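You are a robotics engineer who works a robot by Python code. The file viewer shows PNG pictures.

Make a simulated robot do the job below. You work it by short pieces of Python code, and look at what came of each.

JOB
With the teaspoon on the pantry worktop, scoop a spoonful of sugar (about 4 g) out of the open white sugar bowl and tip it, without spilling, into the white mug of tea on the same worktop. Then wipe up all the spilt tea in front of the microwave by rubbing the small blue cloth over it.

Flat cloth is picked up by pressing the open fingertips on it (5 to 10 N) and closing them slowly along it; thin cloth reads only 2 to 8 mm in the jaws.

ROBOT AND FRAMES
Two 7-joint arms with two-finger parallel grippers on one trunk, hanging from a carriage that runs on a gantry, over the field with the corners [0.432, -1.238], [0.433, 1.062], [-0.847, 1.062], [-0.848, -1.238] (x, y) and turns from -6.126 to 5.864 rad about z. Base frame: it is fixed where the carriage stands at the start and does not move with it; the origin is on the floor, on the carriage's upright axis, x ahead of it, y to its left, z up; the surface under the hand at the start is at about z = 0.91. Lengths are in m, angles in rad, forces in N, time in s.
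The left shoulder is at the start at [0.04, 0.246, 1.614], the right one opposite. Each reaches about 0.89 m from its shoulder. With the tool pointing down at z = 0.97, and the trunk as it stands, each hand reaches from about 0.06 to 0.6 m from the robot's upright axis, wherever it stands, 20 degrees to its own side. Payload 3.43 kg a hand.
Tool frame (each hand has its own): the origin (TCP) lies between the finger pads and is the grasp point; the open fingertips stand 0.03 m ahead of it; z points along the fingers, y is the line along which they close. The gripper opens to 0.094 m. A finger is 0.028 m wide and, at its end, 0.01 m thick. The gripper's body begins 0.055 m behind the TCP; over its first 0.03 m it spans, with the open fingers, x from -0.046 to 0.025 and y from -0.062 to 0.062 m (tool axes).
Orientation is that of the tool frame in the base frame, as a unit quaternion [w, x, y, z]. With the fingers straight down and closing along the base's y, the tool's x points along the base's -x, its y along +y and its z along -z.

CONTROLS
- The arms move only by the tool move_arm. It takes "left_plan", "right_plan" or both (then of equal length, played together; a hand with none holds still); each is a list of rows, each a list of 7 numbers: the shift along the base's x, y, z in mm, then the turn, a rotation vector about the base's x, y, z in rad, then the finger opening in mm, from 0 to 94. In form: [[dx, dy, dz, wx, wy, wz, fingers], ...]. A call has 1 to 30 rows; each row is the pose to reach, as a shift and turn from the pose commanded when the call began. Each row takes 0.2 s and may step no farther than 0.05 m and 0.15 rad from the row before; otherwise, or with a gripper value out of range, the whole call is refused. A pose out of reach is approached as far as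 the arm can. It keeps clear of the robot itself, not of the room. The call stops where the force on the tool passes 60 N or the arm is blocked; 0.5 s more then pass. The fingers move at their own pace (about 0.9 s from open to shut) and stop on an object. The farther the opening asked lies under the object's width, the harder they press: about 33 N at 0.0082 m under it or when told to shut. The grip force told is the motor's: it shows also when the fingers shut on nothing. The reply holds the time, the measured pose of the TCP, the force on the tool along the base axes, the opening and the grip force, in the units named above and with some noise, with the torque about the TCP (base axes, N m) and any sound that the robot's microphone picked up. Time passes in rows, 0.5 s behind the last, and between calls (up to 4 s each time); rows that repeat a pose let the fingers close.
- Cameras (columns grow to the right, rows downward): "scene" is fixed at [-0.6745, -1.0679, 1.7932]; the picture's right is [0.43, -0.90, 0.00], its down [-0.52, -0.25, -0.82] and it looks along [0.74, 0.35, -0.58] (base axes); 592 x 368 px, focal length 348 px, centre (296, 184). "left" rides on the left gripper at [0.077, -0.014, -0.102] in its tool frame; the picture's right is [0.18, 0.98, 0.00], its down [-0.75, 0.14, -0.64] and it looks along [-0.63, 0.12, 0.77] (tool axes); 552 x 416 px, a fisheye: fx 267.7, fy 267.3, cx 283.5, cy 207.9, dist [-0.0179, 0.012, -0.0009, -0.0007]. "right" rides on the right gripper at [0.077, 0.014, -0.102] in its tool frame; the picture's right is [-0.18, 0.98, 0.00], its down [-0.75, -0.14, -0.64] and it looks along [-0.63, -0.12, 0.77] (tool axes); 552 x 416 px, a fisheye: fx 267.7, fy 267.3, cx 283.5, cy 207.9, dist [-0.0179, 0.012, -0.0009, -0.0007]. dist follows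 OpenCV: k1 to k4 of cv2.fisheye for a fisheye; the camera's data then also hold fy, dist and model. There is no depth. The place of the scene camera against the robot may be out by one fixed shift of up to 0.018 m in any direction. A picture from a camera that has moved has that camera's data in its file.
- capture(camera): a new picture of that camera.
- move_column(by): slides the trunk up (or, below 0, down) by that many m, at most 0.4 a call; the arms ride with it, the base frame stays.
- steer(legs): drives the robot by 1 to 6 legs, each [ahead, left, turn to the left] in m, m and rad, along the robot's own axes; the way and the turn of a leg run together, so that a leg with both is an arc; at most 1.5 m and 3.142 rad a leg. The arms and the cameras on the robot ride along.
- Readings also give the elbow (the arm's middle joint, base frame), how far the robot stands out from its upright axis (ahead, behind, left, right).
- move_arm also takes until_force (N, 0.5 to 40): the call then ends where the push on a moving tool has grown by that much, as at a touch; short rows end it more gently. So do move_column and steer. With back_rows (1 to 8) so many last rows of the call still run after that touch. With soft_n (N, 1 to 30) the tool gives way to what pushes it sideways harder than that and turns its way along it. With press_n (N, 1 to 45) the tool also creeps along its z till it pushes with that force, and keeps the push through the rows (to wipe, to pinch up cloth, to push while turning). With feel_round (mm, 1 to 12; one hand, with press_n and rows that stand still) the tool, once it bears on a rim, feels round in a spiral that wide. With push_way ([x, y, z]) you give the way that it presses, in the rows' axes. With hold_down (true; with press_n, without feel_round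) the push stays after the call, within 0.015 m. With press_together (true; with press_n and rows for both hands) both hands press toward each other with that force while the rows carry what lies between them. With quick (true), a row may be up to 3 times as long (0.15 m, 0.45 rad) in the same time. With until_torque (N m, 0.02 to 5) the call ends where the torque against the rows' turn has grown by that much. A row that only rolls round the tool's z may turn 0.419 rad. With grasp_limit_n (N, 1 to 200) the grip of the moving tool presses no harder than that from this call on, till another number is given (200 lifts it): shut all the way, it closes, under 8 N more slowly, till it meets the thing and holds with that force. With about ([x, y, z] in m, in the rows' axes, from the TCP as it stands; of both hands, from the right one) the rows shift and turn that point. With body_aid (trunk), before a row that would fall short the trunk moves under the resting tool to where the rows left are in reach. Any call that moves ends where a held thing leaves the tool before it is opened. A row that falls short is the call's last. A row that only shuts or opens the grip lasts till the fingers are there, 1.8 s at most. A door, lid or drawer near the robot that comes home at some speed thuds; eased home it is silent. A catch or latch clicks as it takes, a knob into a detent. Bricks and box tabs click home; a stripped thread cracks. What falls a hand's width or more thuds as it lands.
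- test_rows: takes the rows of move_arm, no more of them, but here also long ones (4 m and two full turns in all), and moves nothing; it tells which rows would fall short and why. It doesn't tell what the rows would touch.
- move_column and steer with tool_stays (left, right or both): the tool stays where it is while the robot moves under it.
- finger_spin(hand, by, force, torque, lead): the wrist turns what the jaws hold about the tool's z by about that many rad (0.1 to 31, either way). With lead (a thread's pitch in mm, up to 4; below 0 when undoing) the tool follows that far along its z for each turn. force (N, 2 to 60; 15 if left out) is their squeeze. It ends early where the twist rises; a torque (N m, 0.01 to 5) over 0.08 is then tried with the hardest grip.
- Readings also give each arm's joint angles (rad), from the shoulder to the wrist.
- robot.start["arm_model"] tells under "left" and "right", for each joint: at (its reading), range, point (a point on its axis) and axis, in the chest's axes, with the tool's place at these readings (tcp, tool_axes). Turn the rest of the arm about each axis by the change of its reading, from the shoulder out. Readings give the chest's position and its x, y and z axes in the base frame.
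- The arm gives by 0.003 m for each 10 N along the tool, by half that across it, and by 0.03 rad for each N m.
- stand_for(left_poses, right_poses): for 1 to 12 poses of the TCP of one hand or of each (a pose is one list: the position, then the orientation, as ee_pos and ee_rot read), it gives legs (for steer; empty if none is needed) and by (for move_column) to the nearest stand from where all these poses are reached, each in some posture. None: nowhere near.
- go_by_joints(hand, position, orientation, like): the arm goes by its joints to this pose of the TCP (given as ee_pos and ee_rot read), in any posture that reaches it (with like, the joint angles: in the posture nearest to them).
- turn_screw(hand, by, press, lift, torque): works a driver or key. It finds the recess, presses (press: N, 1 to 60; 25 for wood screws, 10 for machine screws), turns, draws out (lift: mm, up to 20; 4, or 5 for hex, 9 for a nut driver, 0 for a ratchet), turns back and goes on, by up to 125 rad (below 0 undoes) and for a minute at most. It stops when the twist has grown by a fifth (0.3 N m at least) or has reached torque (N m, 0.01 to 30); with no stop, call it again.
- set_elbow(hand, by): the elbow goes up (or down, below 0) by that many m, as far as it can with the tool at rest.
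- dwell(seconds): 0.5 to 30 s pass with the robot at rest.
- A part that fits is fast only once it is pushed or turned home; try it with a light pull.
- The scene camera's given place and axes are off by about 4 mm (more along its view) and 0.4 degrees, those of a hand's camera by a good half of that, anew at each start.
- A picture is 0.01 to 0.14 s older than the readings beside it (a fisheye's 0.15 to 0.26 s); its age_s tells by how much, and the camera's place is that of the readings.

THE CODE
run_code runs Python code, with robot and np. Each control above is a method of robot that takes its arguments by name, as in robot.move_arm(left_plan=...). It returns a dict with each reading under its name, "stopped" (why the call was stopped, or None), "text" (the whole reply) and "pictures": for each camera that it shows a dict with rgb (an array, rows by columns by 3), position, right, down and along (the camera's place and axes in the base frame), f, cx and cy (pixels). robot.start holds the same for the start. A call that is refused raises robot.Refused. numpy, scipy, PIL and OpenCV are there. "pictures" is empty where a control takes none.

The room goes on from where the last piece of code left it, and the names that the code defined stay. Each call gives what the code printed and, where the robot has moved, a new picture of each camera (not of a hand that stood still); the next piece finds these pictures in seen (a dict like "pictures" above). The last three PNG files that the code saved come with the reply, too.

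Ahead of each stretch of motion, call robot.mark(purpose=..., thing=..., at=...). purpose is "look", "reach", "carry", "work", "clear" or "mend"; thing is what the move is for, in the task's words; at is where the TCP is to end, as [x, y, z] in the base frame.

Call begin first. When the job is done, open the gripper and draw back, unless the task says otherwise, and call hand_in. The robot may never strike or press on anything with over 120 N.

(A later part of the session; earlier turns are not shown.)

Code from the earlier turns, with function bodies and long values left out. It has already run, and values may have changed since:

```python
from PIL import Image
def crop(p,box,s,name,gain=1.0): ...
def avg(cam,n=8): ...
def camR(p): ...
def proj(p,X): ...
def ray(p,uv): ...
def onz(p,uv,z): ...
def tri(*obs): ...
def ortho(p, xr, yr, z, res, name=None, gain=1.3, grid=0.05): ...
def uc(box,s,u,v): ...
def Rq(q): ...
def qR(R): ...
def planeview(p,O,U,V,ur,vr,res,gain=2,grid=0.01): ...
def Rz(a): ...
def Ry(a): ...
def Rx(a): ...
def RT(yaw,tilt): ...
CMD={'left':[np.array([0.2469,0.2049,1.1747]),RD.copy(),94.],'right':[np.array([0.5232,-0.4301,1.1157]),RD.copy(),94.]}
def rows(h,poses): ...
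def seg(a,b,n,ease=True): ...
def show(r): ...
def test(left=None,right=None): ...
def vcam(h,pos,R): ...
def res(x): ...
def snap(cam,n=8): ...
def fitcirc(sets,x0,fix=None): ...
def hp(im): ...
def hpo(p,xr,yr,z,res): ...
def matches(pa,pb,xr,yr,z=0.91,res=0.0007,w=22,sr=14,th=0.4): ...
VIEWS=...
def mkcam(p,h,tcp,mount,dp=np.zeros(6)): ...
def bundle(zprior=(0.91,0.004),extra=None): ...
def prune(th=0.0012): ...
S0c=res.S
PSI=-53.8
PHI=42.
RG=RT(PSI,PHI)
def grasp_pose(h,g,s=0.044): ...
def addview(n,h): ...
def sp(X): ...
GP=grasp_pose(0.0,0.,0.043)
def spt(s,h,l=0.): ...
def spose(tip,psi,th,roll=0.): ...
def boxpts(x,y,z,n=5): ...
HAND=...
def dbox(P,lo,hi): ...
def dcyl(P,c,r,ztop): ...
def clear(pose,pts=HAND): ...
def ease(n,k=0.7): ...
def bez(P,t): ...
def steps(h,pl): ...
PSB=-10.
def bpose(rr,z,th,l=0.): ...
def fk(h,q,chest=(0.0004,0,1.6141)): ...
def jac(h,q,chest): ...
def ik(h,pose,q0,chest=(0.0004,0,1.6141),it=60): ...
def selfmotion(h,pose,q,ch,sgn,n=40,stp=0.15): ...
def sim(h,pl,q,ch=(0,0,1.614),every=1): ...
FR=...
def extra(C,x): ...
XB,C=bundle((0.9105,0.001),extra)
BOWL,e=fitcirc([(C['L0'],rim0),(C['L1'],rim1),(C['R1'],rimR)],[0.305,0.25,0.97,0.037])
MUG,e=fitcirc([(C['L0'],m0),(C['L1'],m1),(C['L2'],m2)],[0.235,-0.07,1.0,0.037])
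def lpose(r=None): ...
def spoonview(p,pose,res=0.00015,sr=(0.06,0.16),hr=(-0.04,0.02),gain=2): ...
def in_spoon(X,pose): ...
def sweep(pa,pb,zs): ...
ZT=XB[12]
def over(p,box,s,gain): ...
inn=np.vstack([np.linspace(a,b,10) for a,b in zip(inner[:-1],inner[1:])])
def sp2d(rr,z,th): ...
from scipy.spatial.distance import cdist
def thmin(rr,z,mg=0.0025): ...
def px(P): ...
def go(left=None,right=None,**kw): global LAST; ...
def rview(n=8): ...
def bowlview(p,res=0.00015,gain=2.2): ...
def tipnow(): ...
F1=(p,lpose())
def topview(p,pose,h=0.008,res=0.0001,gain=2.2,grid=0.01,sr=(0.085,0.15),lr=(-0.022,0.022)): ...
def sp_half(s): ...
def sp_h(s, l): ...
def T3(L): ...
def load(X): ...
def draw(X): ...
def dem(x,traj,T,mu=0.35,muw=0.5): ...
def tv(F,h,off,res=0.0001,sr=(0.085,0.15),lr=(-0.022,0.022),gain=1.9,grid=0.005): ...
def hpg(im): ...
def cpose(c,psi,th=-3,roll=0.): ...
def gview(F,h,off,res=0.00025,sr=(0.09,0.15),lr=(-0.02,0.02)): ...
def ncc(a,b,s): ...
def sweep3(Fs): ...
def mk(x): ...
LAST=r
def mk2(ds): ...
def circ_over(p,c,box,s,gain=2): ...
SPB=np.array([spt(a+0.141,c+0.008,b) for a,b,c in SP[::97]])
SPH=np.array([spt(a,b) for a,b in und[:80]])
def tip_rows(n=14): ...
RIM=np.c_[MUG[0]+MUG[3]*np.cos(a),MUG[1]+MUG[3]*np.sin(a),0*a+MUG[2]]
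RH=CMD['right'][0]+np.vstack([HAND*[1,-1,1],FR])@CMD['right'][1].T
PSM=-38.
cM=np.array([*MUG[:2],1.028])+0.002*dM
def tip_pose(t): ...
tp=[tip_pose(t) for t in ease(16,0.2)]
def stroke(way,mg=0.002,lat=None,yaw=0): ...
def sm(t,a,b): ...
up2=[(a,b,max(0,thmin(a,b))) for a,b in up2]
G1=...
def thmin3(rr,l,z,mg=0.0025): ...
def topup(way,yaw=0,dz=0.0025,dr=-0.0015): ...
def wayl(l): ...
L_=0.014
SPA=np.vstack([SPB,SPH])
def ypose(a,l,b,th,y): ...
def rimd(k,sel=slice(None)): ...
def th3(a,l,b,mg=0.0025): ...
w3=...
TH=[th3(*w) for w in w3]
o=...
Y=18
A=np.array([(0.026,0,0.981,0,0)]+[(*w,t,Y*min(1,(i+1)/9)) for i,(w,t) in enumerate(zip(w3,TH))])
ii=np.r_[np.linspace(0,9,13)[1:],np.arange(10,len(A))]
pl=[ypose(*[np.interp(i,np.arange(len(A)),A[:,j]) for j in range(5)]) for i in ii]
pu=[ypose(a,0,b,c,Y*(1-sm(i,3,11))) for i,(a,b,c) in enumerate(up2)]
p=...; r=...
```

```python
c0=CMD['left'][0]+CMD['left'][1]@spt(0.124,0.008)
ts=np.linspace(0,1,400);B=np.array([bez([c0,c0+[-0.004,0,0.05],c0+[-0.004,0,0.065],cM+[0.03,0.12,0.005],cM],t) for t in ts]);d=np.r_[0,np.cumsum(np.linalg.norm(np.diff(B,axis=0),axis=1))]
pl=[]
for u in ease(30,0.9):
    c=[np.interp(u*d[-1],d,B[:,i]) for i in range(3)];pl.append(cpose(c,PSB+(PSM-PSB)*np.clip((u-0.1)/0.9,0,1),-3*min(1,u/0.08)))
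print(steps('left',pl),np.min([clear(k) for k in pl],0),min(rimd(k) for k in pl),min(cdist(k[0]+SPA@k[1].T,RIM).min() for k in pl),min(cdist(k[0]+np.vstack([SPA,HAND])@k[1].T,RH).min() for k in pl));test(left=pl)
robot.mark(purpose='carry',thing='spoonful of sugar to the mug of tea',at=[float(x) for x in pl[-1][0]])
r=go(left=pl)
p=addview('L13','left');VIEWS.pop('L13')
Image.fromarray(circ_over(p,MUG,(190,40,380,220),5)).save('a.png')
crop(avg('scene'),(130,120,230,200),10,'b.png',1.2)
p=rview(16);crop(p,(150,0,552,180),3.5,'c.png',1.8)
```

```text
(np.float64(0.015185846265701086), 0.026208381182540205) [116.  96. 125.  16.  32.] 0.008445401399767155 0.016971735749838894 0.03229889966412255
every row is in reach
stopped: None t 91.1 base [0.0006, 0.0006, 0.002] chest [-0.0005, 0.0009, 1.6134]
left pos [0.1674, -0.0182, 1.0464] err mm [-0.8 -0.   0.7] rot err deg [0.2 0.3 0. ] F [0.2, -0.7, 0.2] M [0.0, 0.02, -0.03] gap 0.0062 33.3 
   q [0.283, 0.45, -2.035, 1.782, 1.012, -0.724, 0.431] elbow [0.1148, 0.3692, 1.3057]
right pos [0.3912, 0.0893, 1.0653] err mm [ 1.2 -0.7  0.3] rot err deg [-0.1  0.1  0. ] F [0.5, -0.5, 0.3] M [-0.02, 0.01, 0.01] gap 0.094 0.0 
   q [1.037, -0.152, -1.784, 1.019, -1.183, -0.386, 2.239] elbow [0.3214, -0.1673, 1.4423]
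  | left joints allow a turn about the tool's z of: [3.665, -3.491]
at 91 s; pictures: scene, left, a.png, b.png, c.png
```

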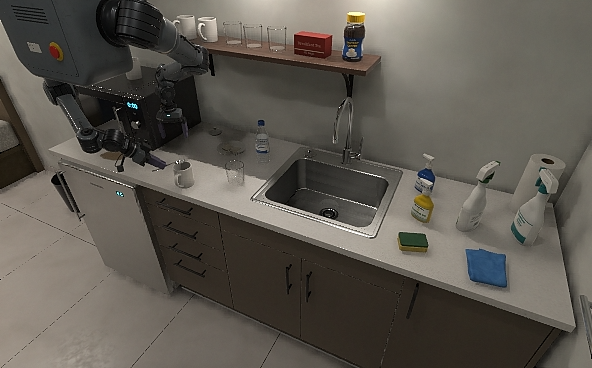

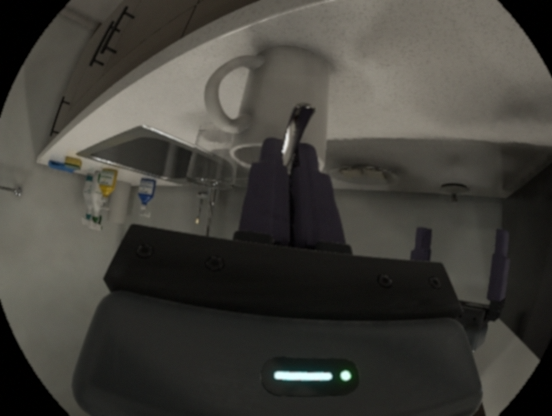

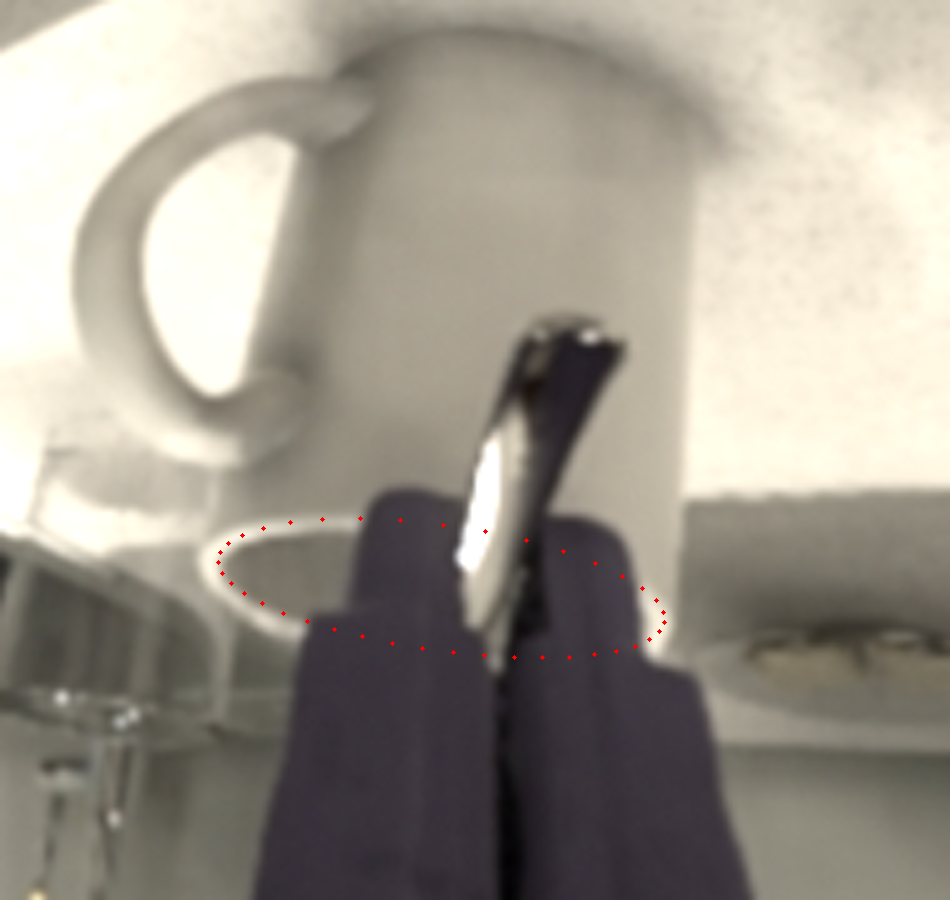

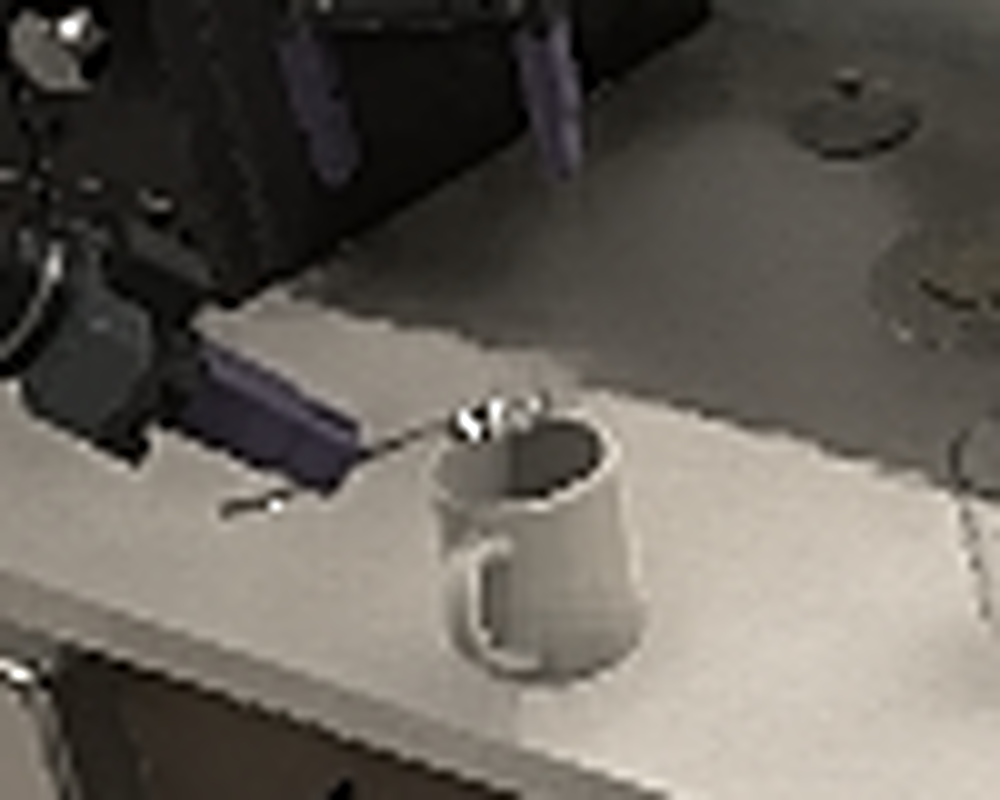

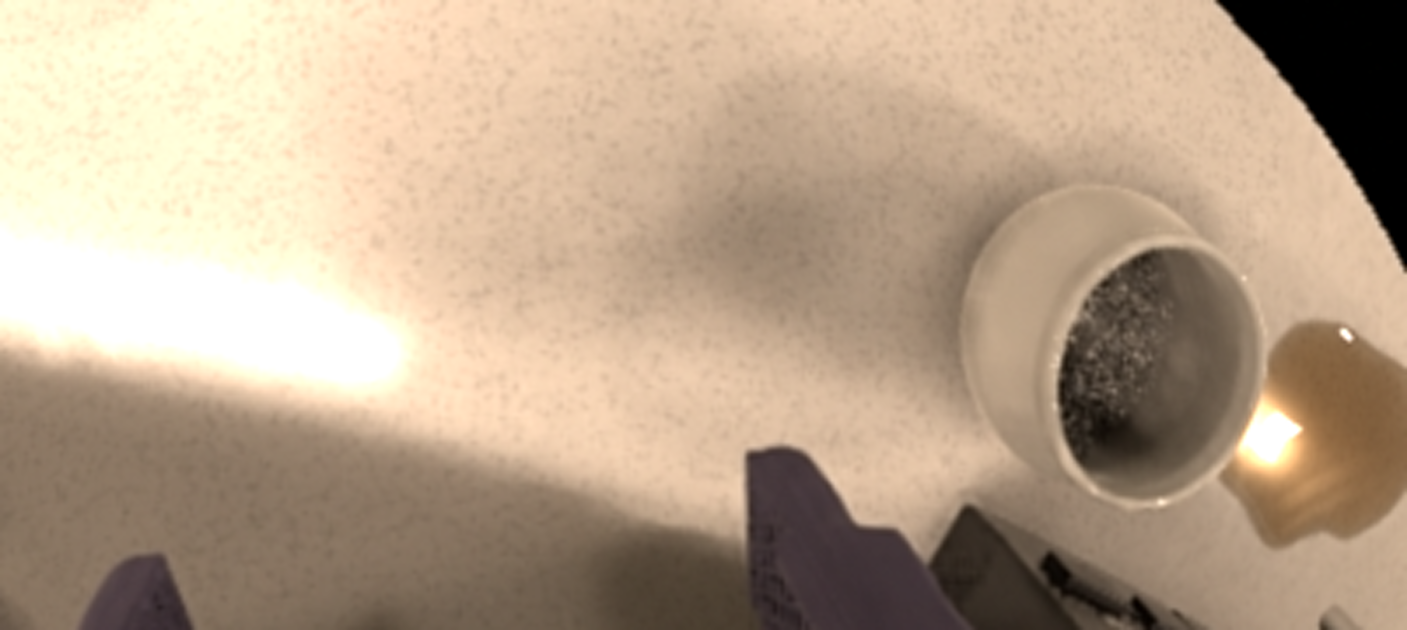

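```python
robot.mark(purpose='work',thing='tip the sugar into the mug of tea',at=[float(x) for x in tp[-1][0]])
r=go(left=tp)
crop(avg('scene'),(110,100,230,200),9,'b.png',1.2)
S1=avg('scene',16)
for k in ('position','right','down','along'): S1[k]=S0c[k]
crop(S1,(380,120,592,368),4.5,'a.png',1.2)
ortho(S1,(0.1,0.6),(-1.6,-0.9),0.915,0.0006,'c.png')
print([onz(S1,uv,0.91) for uv in [(574,326),(553,205)]])
```

```text
stopped: None t 94.8 base [0.0006, 0.0006, 0.002] chest [-0.0005, 0.001, 1.6134]
left pos [0.1856, -0.01, 1.0361] err mm [-0.6 -0.2  1.2] rot err deg [-0.1 -0.   0. ] F [0.2, -0.7, 0.6] M [0.01, 0.01, 0.01] gap 0.0063 33.0 
   q [0.065, 0.585, -1.288, 1.391, -0.199, 0.644, 2.145] elbow [0.0696, 0.4118, 1.3147]
right pos [0.3912, 0.0895, 1.0653] err mm [ 1.2 -0.5  0.3] rot err deg [-0.1  0.1  0. ] F [-0.3, 0.2, 0.0] M [-0.01, -0.04, -0.03] gap 0.094 0.1 
   q [1.037, -0.152, -1.784, 1.019, -1.183, -0.386, 2.239] elbow [0.3214, -0.1673, 1.4423]
  | left joints allow a turn about the tool's z of: [5.934, -1.571]
[array([ 0.1609, -1.5084,  0.91  ]), array([ 0.7617, -1.5158,  0.91  ])]
at 95 s; pictures: scene, left, b.png, a.png, c.png
```

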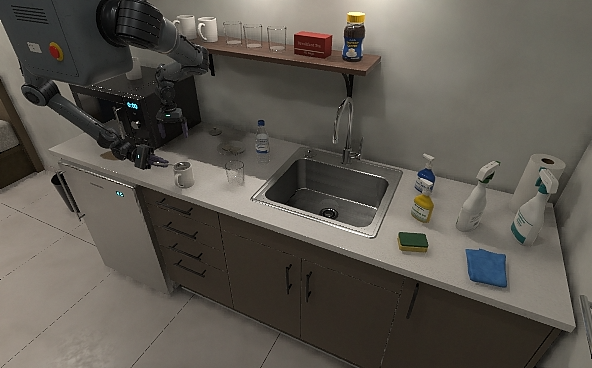

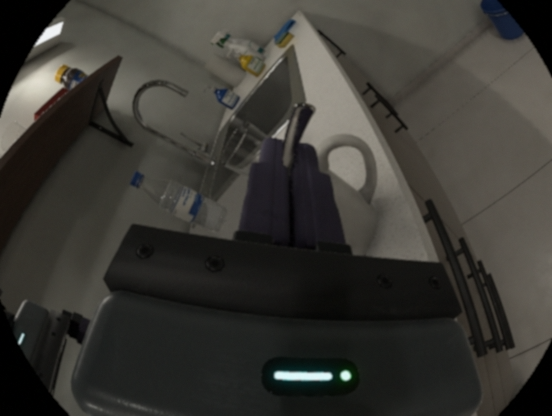

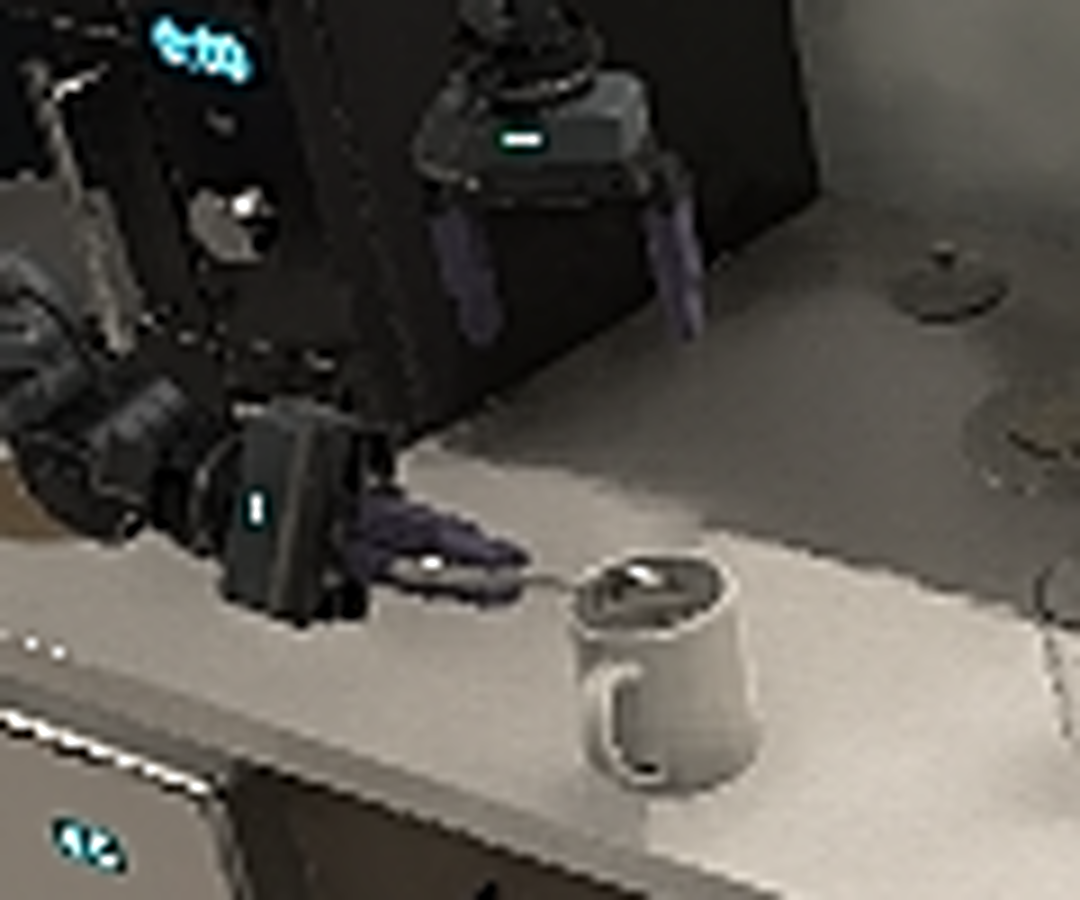

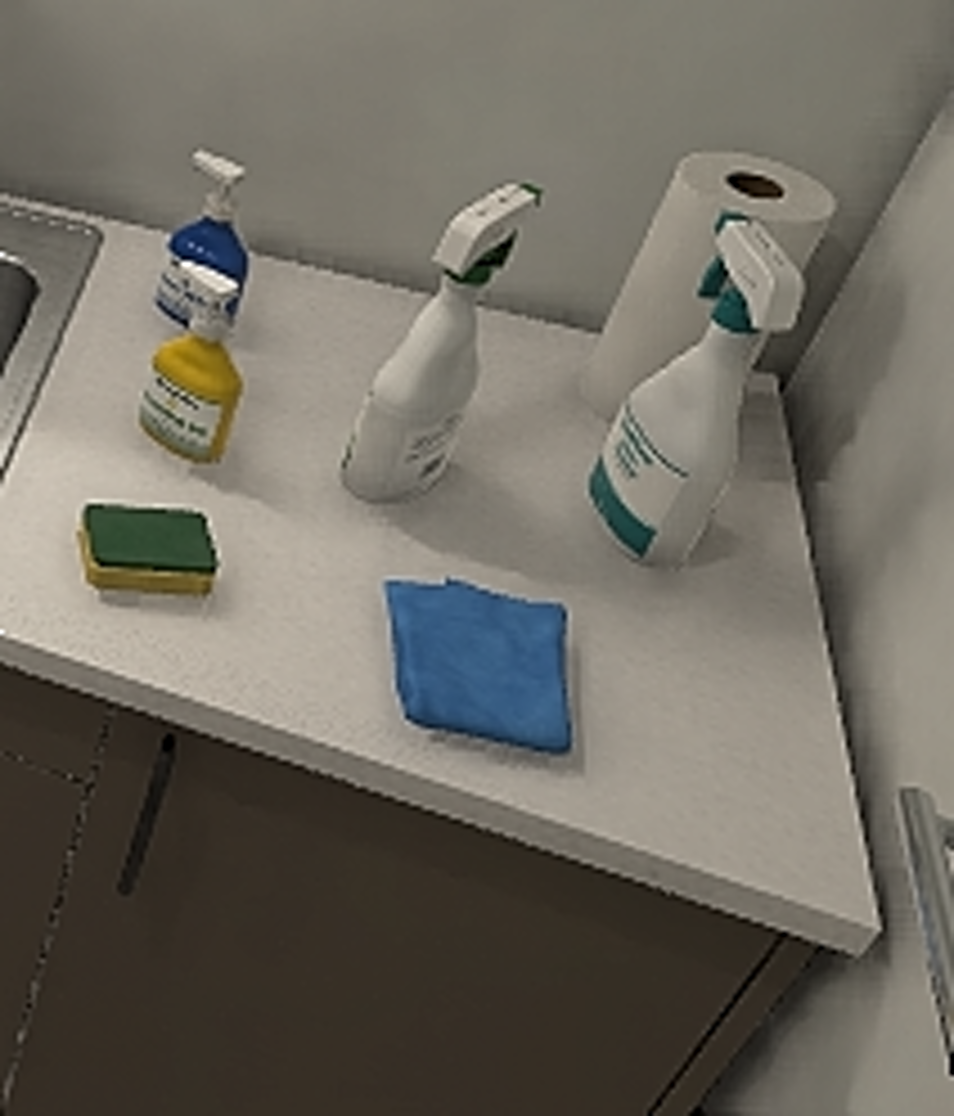

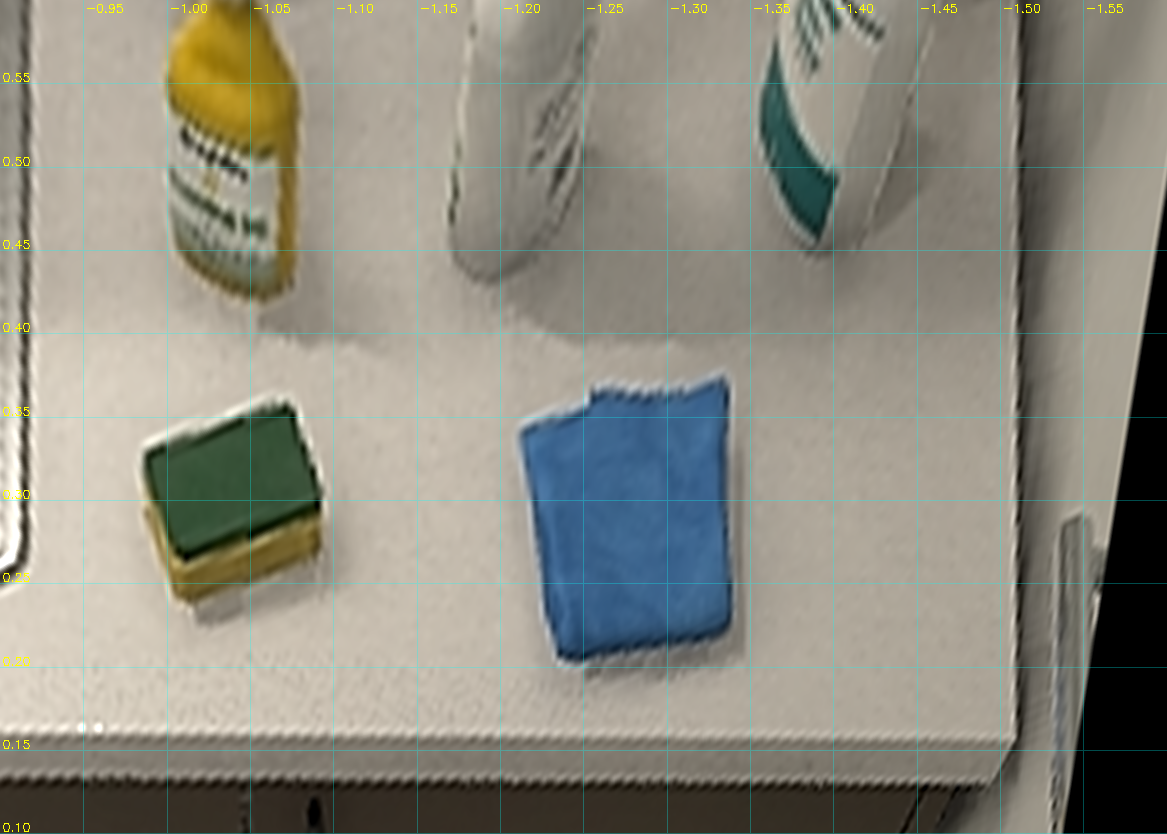

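```python
p0=CMD['right'][0];TRV=np.array([0.30,-0.40,1.13])
plr=[[bez([p0,p0+[0,-0.1,0.07],TRV+[0.06,0.15,0.02],TRV],t),RT(28+(5-28)*t,0),94-30*t] for t in ease(15,0.6)]
print(steps('right',plr));qr=sim('right',plr,LAST['right_joint angles'],every=2);test(right=plr)
LH=CMD['left'][0]+np.vstack([HAND,SPA])@CMD['left'][1].T;RHP=np.vstack([HAND*[1,-1,1],FR])
print('to left',min(cdist(k[0]+RHP@k[1].T,LH).min() for k in plr),np.min([clear(k,RHP) for k in plr],0),'glass',min(dcyl(k[0]+FR@k[1].T,[0.35,-0.27],0.045,1.03) for k in plr))
sim('right',seg(plr[-1],[np.array([0.30,-0.40,0.95]),RT(5,0),60],4),qr)
c0=CMD['left'][0]+CMD['left'][1]@spt(0.124,0.008);GD=grasp_pose(0.005,0.,0.043);cG=GD[0]+GD[1]@spt(0.124,0.008)
pll=[cpose(bez([c0,c0+[0,0,0.08],cG+[-0.04,0.03,0.16],cG+[0,0,0.08],cG],t),PSM+(PSI-PSM)*sm(t,0.2,0.9),25-25*sm(t,0.05,0.7),-105*(1-sm(t,0,0.85))) for t in ease(22,0.3)]
print(steps('left',pll),np.min([clear(k) for k in pll],0),min(cdist(k[0]+SPA@k[1].T,RIM).min() for k in pll));ql=sim('left',pll,LAST['left_joint angles'],every=2)
```

```text
(np.float64(0.0484029489511155), 0.034754547469490624)
2 [ 1.06 -0.04 -1.75  1.18 -1.22 -0.41  2.31] 0.0 [ 0.33 -0.2   1.44] [0.42 0.05 1.34] 0.108 0.09
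4 [ 1.08  0.13 -1.72  1.41 -1.28 -0.44  2.41] 0.0 [ 0.34 -0.26  1.45] [ 0.42 -0.    1.36] 0.128 0.12
6 [ 1.1   0.37 -1.7   1.65 -1.3  -0.46  2.48] 0.0 [ 0.33 -0.34  1.46] [ 0.41 -0.08  1.38] 0.142 0.13
8 [ 1.1   0.65 -1.69  1.86 -1.28 -0.47  2.46] 0.0 [ 0.3  -0.43  1.48] [ 0.4  -0.17  1.39] 0.13 0.14
10 [ 1.09  0.93 -1.69  1.97 -1.19 -0.46  2.34] 0.0 [ 0.24 -0.5   1.51] [ 0.37 -0.27  1.4 ] 0.122 0.14
12 [ 1.06  1.16 -1.7   2.01 -1.09 -0.42  2.18] 0.0 [ 0.18 -0.54  1.53] [ 0.35 -0.35  1.4 ] 0.121 0.1
14 [ 1.03  1.3  -1.72  1.99 -1.   -0.39  2.06] 0.0 [ 0.14 -0.56  1.55] [ 0.32 -0.41  1.39] 0.124 0.06
15 [ 1.02  1.34 -1.72  1.99 -0.97 -0.37  2.02] 0.0 [ 0.13 -0.57  1.55] [ 0.31 -0.42  1.39] 0.125 0.04
every row is in reach
to left 0.10375842936897521 [ 89. 122. 224. 103. 104.] glass 0.07194375610927002
1 [ 0.97  1.28 -1.75  1.9  -0.88 -0.38  1.98] 0.0 [ 0.14 -0.56  1.54] [ 0.31 -0.43  1.36] 0.128 0.09
2 [ 0.89  1.18 -1.8   1.74 -0.74 -0.37  1.91] 0.0 [ 0.16 -0.55  1.51] [ 0.31 -0.43  1.3 ] 0.136 0.16
3 [ 0.81  1.06 -1.83  1.56 -0.62 -0.33  1.86] 0.0 [ 0.17 -0.53  1.48] [ 0.31 -0.42  1.25] 0.142 0.18
4 [ 0.76  0.98 -1.84  1.43 -0.56 -0.3   1.84] 0.0 [ 0.18 -0.51  1.45] [ 0.31 -0.42  1.21] 0.137 0.13
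(np.float64(0.01904456257990149), 0.15779810550447473) [ 72. 120. 175.  89.  19.] 0.017189342053959257
2 [ 0.09  0.65 -1.3   1.52 -0.22  0.53  2.13] 0.0 [0.07 0.43 1.33] [0.17 0.24 1.14] 0.127 0.06
4 [ 0.16  0.69 -1.32  1.62 -0.25  0.41  2.07] 0.0 [0.09 0.44 1.34] [0.19 0.24 1.16] 0.134 0.06
6 [ 0.27  0.72 -1.35  1.69 -0.3   0.27  1.97] 0.0 [0.12 0.45 1.35] [0.23 0.24 1.19] 0.139 0.07
8 [ 0.4   0.71 -1.38  1.72 -0.36  0.12  1.83] 0.0 [0.15 0.44 1.36] [0.27 0.23 1.22] 0.142 0.08
10 [ 0.5   0.68 -1.43  1.71 -0.38 -0.04  1.64] 0.0 [0.18 0.44 1.37] [0.3  0.21 1.24] 0.145 0.1
12 [ 0.57  0.63 -1.48  1.67 -0.34 -0.19  1.42] 0.0 [0.2  0.42 1.37] [0.31 0.19 1.24] 0.147 0.11
14 [ 0.59  0.56 -1.54  1.59 -0.22 -0.3   1.19] 0.0 [0.21 0.4  1.36] [0.31 0.17 1.22] 0.144 0.11
16 [ 0.6   0.49 -1.6   1.49 -0.11 -0.37  1.01] 0.0 [0.22 0.38 1.35] [0.31 0.16 1.2 ] 0.14 0.08
18 [ 0.6   0.42 -1.65  1.37 -0.02 -0.38  0.9 ] 0.0 [0.22 0.36 1.35] [0.31 0.14 1.18] 0.143 0.06
20 [ 0.59  0.36 -1.66  1.24 -0.01 -0.3   0.89] 0.0 [0.22 0.34 1.34] [0.31 0.14 1.16] 0.132 0.06
22 [ 0.57  0.3  -1.67  1.12  0.01 -0.24  0.88] 0.0 [0.22 0.32 1.33] [0.31 0.13 1.14] 0.12 0.06
at 95 s; pictures: scene
```

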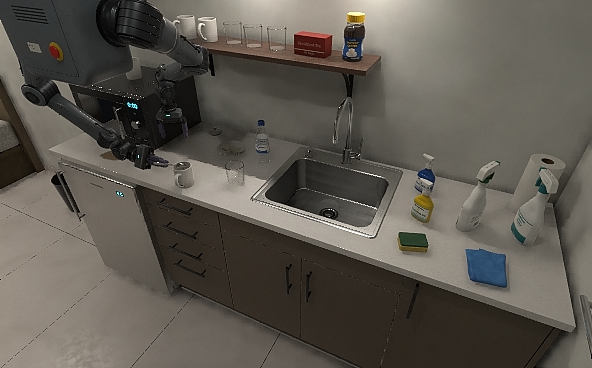

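```python
robot.mark(purpose='reach',thing='small blue cloth',at=[float(x) for x in TRV])
r=go(right=plr)
p=addview('R2','right');VIEWS.pop('R2')
u=proj(p,[*MUG[:2],0.97]).astype(int);print(u)
crop(p,(350,0,552,180),6,'a.png',1.7)
```

```text
stopped: None t 98.2 base [0.0006, 0.0006, 0.002] chest [-0.0006, 0.0009, 1.6137]
left pos [0.1854, -0.01, 1.036] err mm [-0.8 -0.2  1.1] rot err deg [ 0. -0.  0.] F [-0.7, -0.5, 0.5] M [0.04, 0.02, -0.01] gap 0.0063 33.2 
   q [0.065, 0.585, -1.288, 1.391, -0.201, 0.644, 2.143] elbow [0.0696, 0.4118, 1.3147]
right pos [0.2989, -0.4015, 1.1295] err mm [-1.1 -1.5 -0.5] rot err deg [0.1 0.  0.2] F [-0.6, 0.3, -0.6] M [0.02, -0.02, -0.03] gap 0.0636 0.2 
   q [1.052, 1.344, -1.759, 1.988, -0.953, -0.368, 2.019] elbow [0.1301, -0.5712, 1.5559]
  | right joints allow a turn about the tool's z of: [0.873, -5.061]
[534  66]
at 98 s; pictures: scene, right, a.png
```

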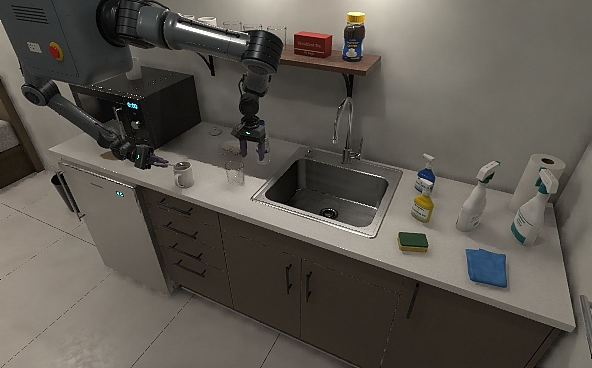

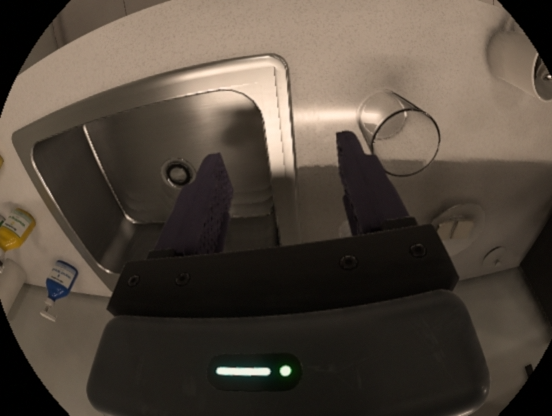

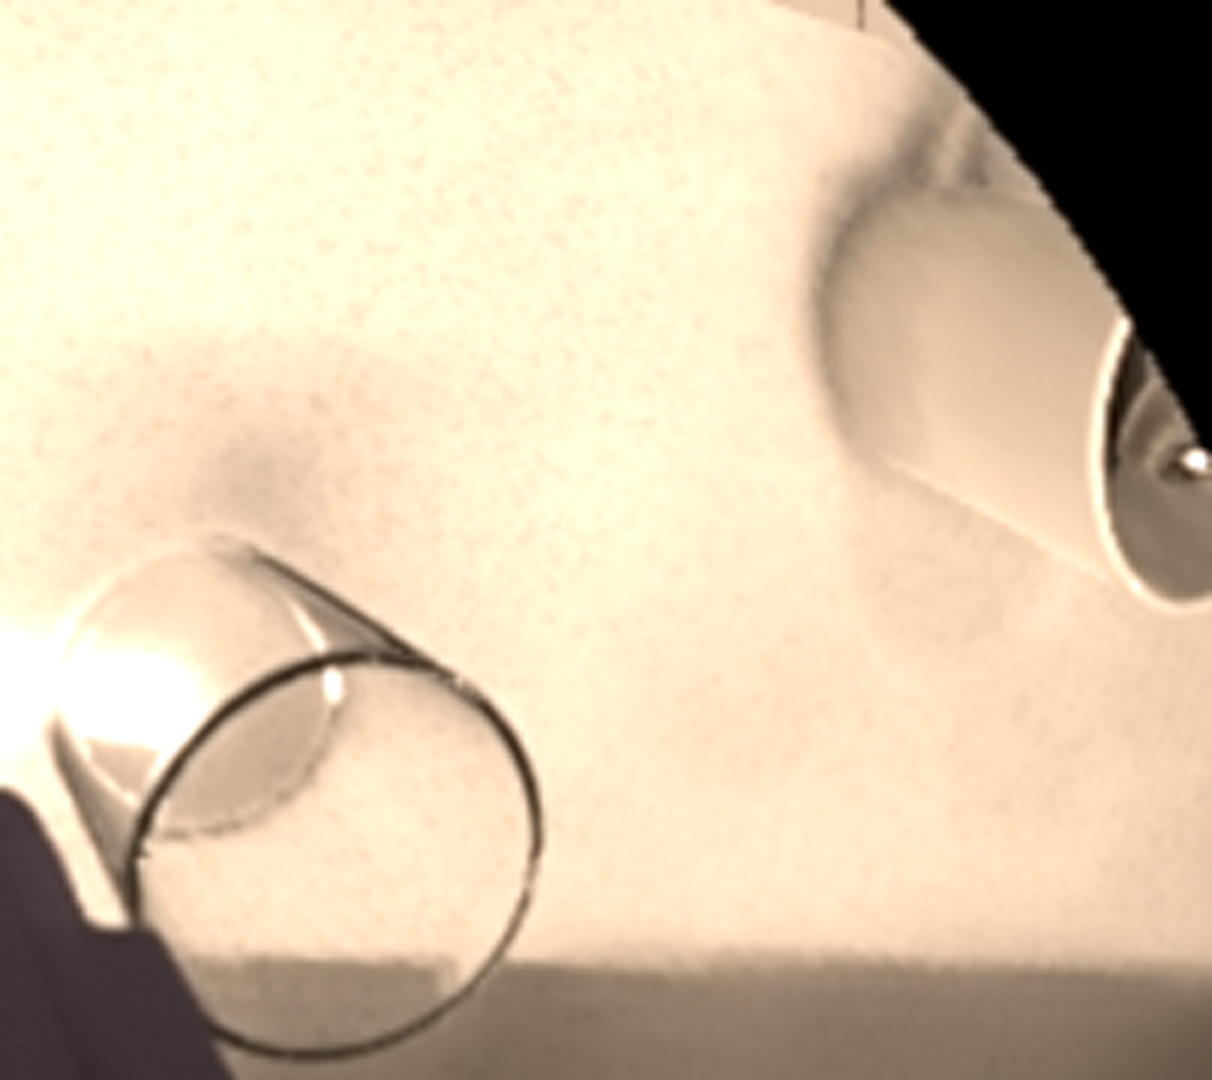

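```python
pll=[cpose(bez([c0,c0+[0,0,0.08],cG+[-0.04,0.03,0.16],cG+[0,0,0.06],cG],t),PSM+(PSI-PSM)*sm(t,0.2,0.9),25-25*sm(t,0.05,0.8),-105*(1-sm(t,0,0.88))) for t in ease(23,0.25)]
print(steps('left',pll),np.min([clear(k) for k in pll],0),min((k[0]+np.vstack([SPA,HAND])@k[1].T)[:,2].min() for k in pll))
robot.mark(purpose='carry',thing='teaspoon back to its place',at=[float(x) for x in GP[0]])
r=go(left=pll)
if not r['stopped']:
    r=go(left=[grasp_pose(h,0.,0.043) for h in (0.0035,0.0023,0.0013,0.0005)],until_force=2.5)
crop(avg('left'),(200,80,380,240),6,'b.png',1.6)
p=avg('right');u=proj(C['R2'],[0.44,-0.06,0.92]).astype(int);crop(p,(u[0]-60,u[1]-50,u[0]+60,u[1]+50),8,'a.png',1.8)
```

```text
(np.float64(0.018143098844561466), 0.1432742014697259) [ 68. 118. 175.  89.  19.] 0.9149292272325192
stopped: None t 103.2 base [0.0006, 0.0006, 0.002] chest [-0.0005, 0.001, 1.6132]
left pos [0.4113, -0.0235, 0.9491] err mm [0.3 1.1 1.9] rot err deg [-0.   0.1  0.3] F [-0.4, 0.6, -0.1] M [0.0, 0.01, 0.01] gap 0.0063 33.2 
   q [0.578, 0.309, -1.686, 1.129, 0.014, -0.246, 0.901] elbow [0.2169, 0.3181, 1.3335]
right pos [0.3, -0.4004, 1.1284] err mm [ 0.  -0.4 -1.6] rot err deg [0.1 0.  0.2] F [0.2, 1.1, 0.4] M [0.01, 0.0, 0.02] gap 0.0636 0.1 
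   q [1.054, 1.344, -1.759, 1.988, -0.956, -0.368, 2.019] elbow [0.1333, -0.5709, 1.5572]
  | left joints allow a turn about the tool's z of: [4.538, -3.491]
stopped: None t 104.3 base [0.0006, 0.0006, 0.002] chest [-0.0005, 0.001, 1.6132]
left pos [0.4111, -0.0239, 0.9436] err mm [0.1 0.7 0.9] rot err deg [-0.   0.1  0.3] F [-0.4, -0.5, 0.2] M [-0.01, 0.04, -0.01] gap 0.0063 33.3 
   q [0.571, 0.295, -1.686, 1.101, 0.017, -0.232, 0.897] elbow [0.2163, 0.3153, 1.3329]
right pos [0.2999, -0.4005, 1.1284] err mm [-0.1 -0.5 -1.6] rot err deg [0.1 0.  0.2] F [-0.5, 0.5, -0.3] M [0.0, 0.01, -0.02] gap 0.0636 0.1 
   q [1.054, 1.344, -1.759, 1.988, -0.956, -0.367, 2.019] elbow [0.1333, -0.5709, 1.5572]
  | left joints allow a turn about the tool's z of: [4.538, -3.491]
at 104 s; pictures: scene, left, b.png, a.png
```

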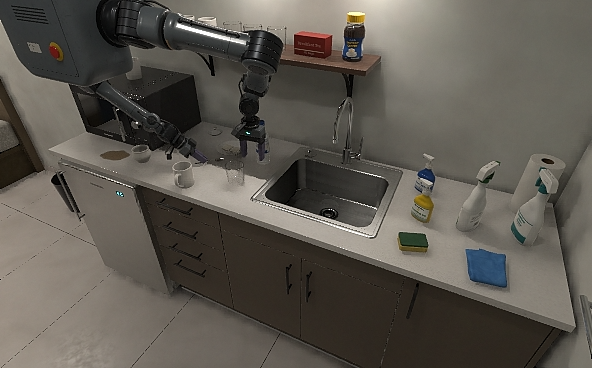

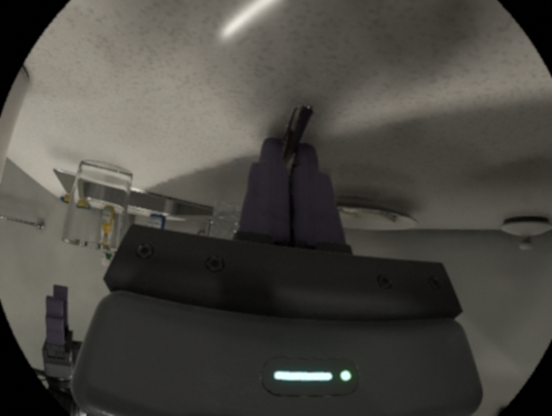

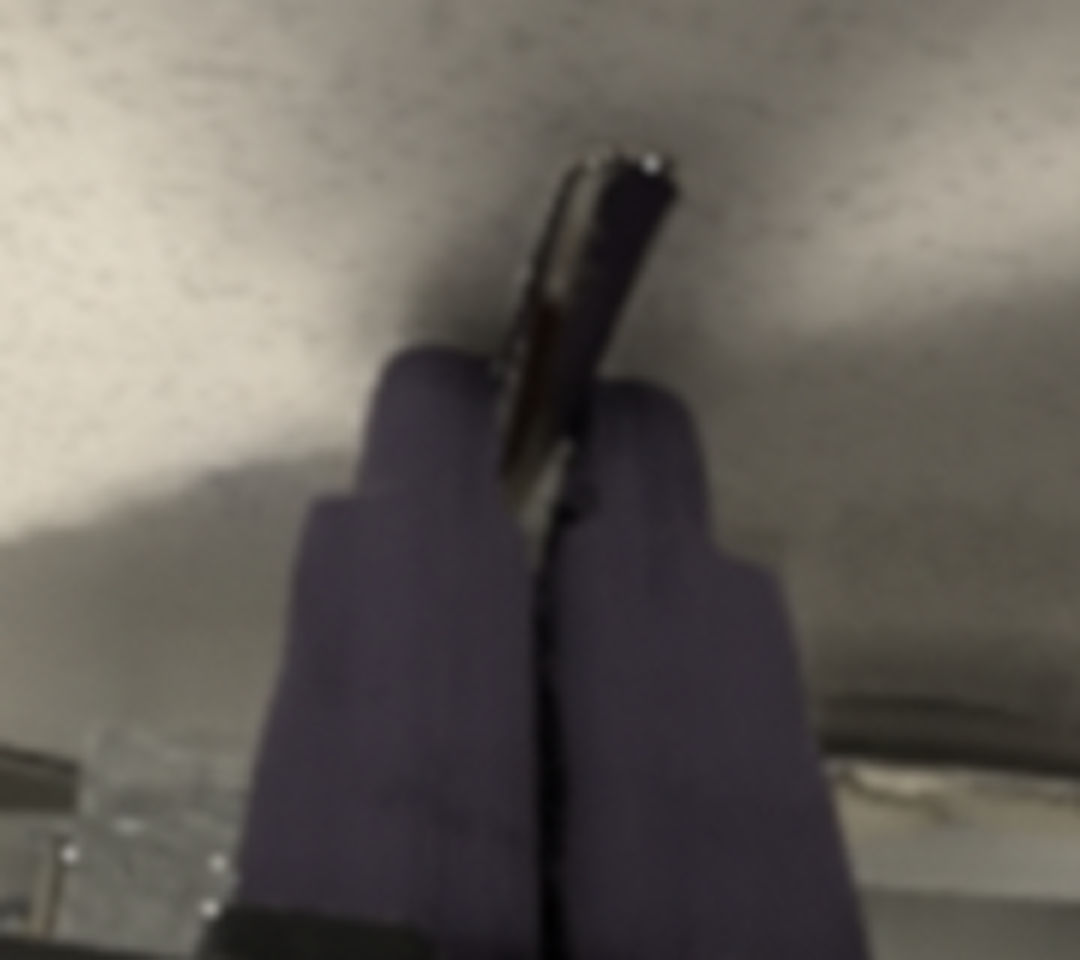

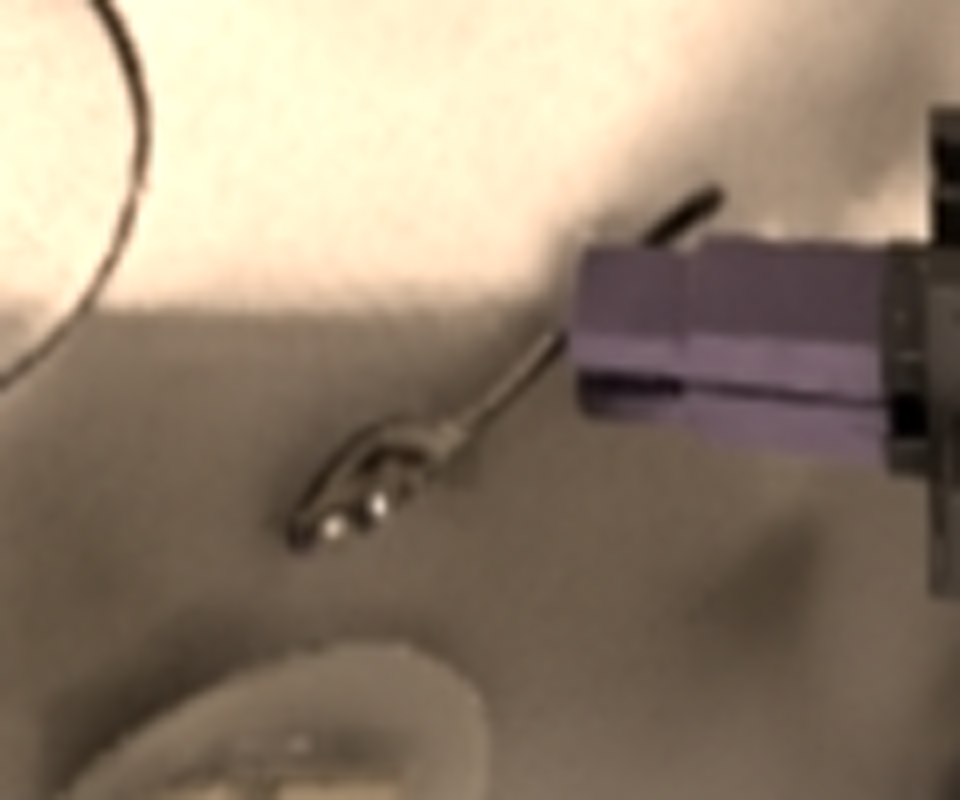

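```python
p0=CMD['left'][0];LT=np.array([0.24,0.17,1.14])
pl=[[p0,RG,36.]]+[[bez([p0,p0+[-0.01,0.015,0.08],LT],t),RT(PSI,PHI-14*t),36.+20*t] for t in ease(11)]
print(steps('left',pl),np.min([clear(k) for k in pl],0),(pl[-1][0]+np.vstack([HAND,FR])@pl[-1][1].T).max(0),(pl[-1][0]+np.vstack([HAND,FR])@pl[-1][1].T).min(0));sim('left',pl,LAST['left_joint angles'],every=4)
robot.mark(purpose='clear',thing='teaspoon',at=[float(x) for x in LT])
r=go(left=pl);print(r['stands out'])
p=addview('L14','left');VIEWS.pop('L14')
ortho(p,(0.15,0.52),(-0.2,0.3),ZT,0.0004,'a.png')
for q,pts,sv in selfmotion('right',CMD['right'],np.array(r['right_joint angles']),(0,0,1.614),-1)[::2]: print(np.round(q,2),np.round(pts[3],3),np.round(pts[4],3),round(sv,3))
```

```text
(np.float64(0.046460258967901825), 0.029923676581901322) [ 97. 124. 162.  87.  75.] [0.324  0.3006 1.3582] [0.1207 0.0881 1.1018]
4 [ 0.61  0.41 -1.67  1.33 -0.06 -0.37  0.92] 0.0 [0.22 0.35 1.35] [0.31 0.15 1.17] 0.14 0.11
8 [ 0.65  0.78 -1.67  1.9  -0.21 -0.64  1.01] 0.0 [0.2  0.46 1.4 ] [0.27 0.22 1.27] 0.096 0.15
12 [ 0.64  1.19 -1.72  2.31 -0.2  -0.7   0.95] 0.0 [0.13 0.55 1.49] [0.19 0.31 1.35] 0.069 0.07
stopped: None t 107.8 base [0.0006, 0.0006, 0.002] chest [0.0001, -0.0009, 1.6133]
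left pos [0.2398, 0.171, 1.1399] err mm [-0.2  1.  -0.1] rot err deg [-0.  -0.2  0. ] F [-0.2, 0.4, -0.1] M [-0.01, 0.03, 0.03] gap 0.0552 0.0 
   q [0.653, 1.194, -1.744, 2.313, -0.195, -0.7, 0.949] elbow [0.1304, 0.5511, 1.4882]
right pos [0.3001, -0.4007, 1.1285] err mm [ 0.1 -0.7 -1.5] rot err deg [0.1 0.  0.2] F [-0.1, 0.2, 0.0] M [0.01, 0.03, 0.0] gap 0.0636 0.1 
   q [1.054, 1.344, -1.759, 1.988, -0.956, -0.367, 2.019] elbow [0.1293, -0.5674, 1.5564]
  | left joints allow a turn about the tool's z of: [4.014, -2.094]
[0.372, 0.094, 0.62, 0.641]
[ 0.96  1.34 -1.65  1.98 -0.98 -0.38  2.02] [ 0.126 -0.569  1.55 ] [ 0.315 -0.425  1.393] 0.123
[ 0.76  1.34 -1.42  1.98 -1.02 -0.4   2.  ] [ 0.118 -0.569  1.54 ] [ 0.315 -0.426  1.392] 0.118
[ 0.57  1.33 -1.2   1.97 -1.07 -0.42  1.97] [ 0.109 -0.568  1.529] [ 0.315 -0.428  1.391] 0.112
[ 0.39  1.31 -0.97  1.97 -1.12 -0.44  1.95] [ 0.099 -0.567  1.516] [ 0.315 -0.43   1.391] 0.104
[ 0.21  1.27 -0.75  1.96 -1.18 -0.47  1.92] [ 0.087 -0.563  1.5  ] [ 0.315 -0.432  1.39 ] 0.095
[ 0.05  1.2  -0.53  1.95 -1.26 -0.52  1.89] [ 0.074 -0.556  1.478] [ 0.315 -0.435  1.388] 0.086
[-0.07  1.1  -0.32  1.93 -1.37 -0.58  1.85] [ 0.057 -0.543  1.448] [ 0.315 -0.44   1.385] 0.082
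[-0.13  1.01 -0.19  1.92 -1.47 -0.64  1.82] [ 0.047 -0.529  1.425] [ 0.315 -0.444  1.383] 0.083
at 108 s; pictures: scene, left, a.png
```

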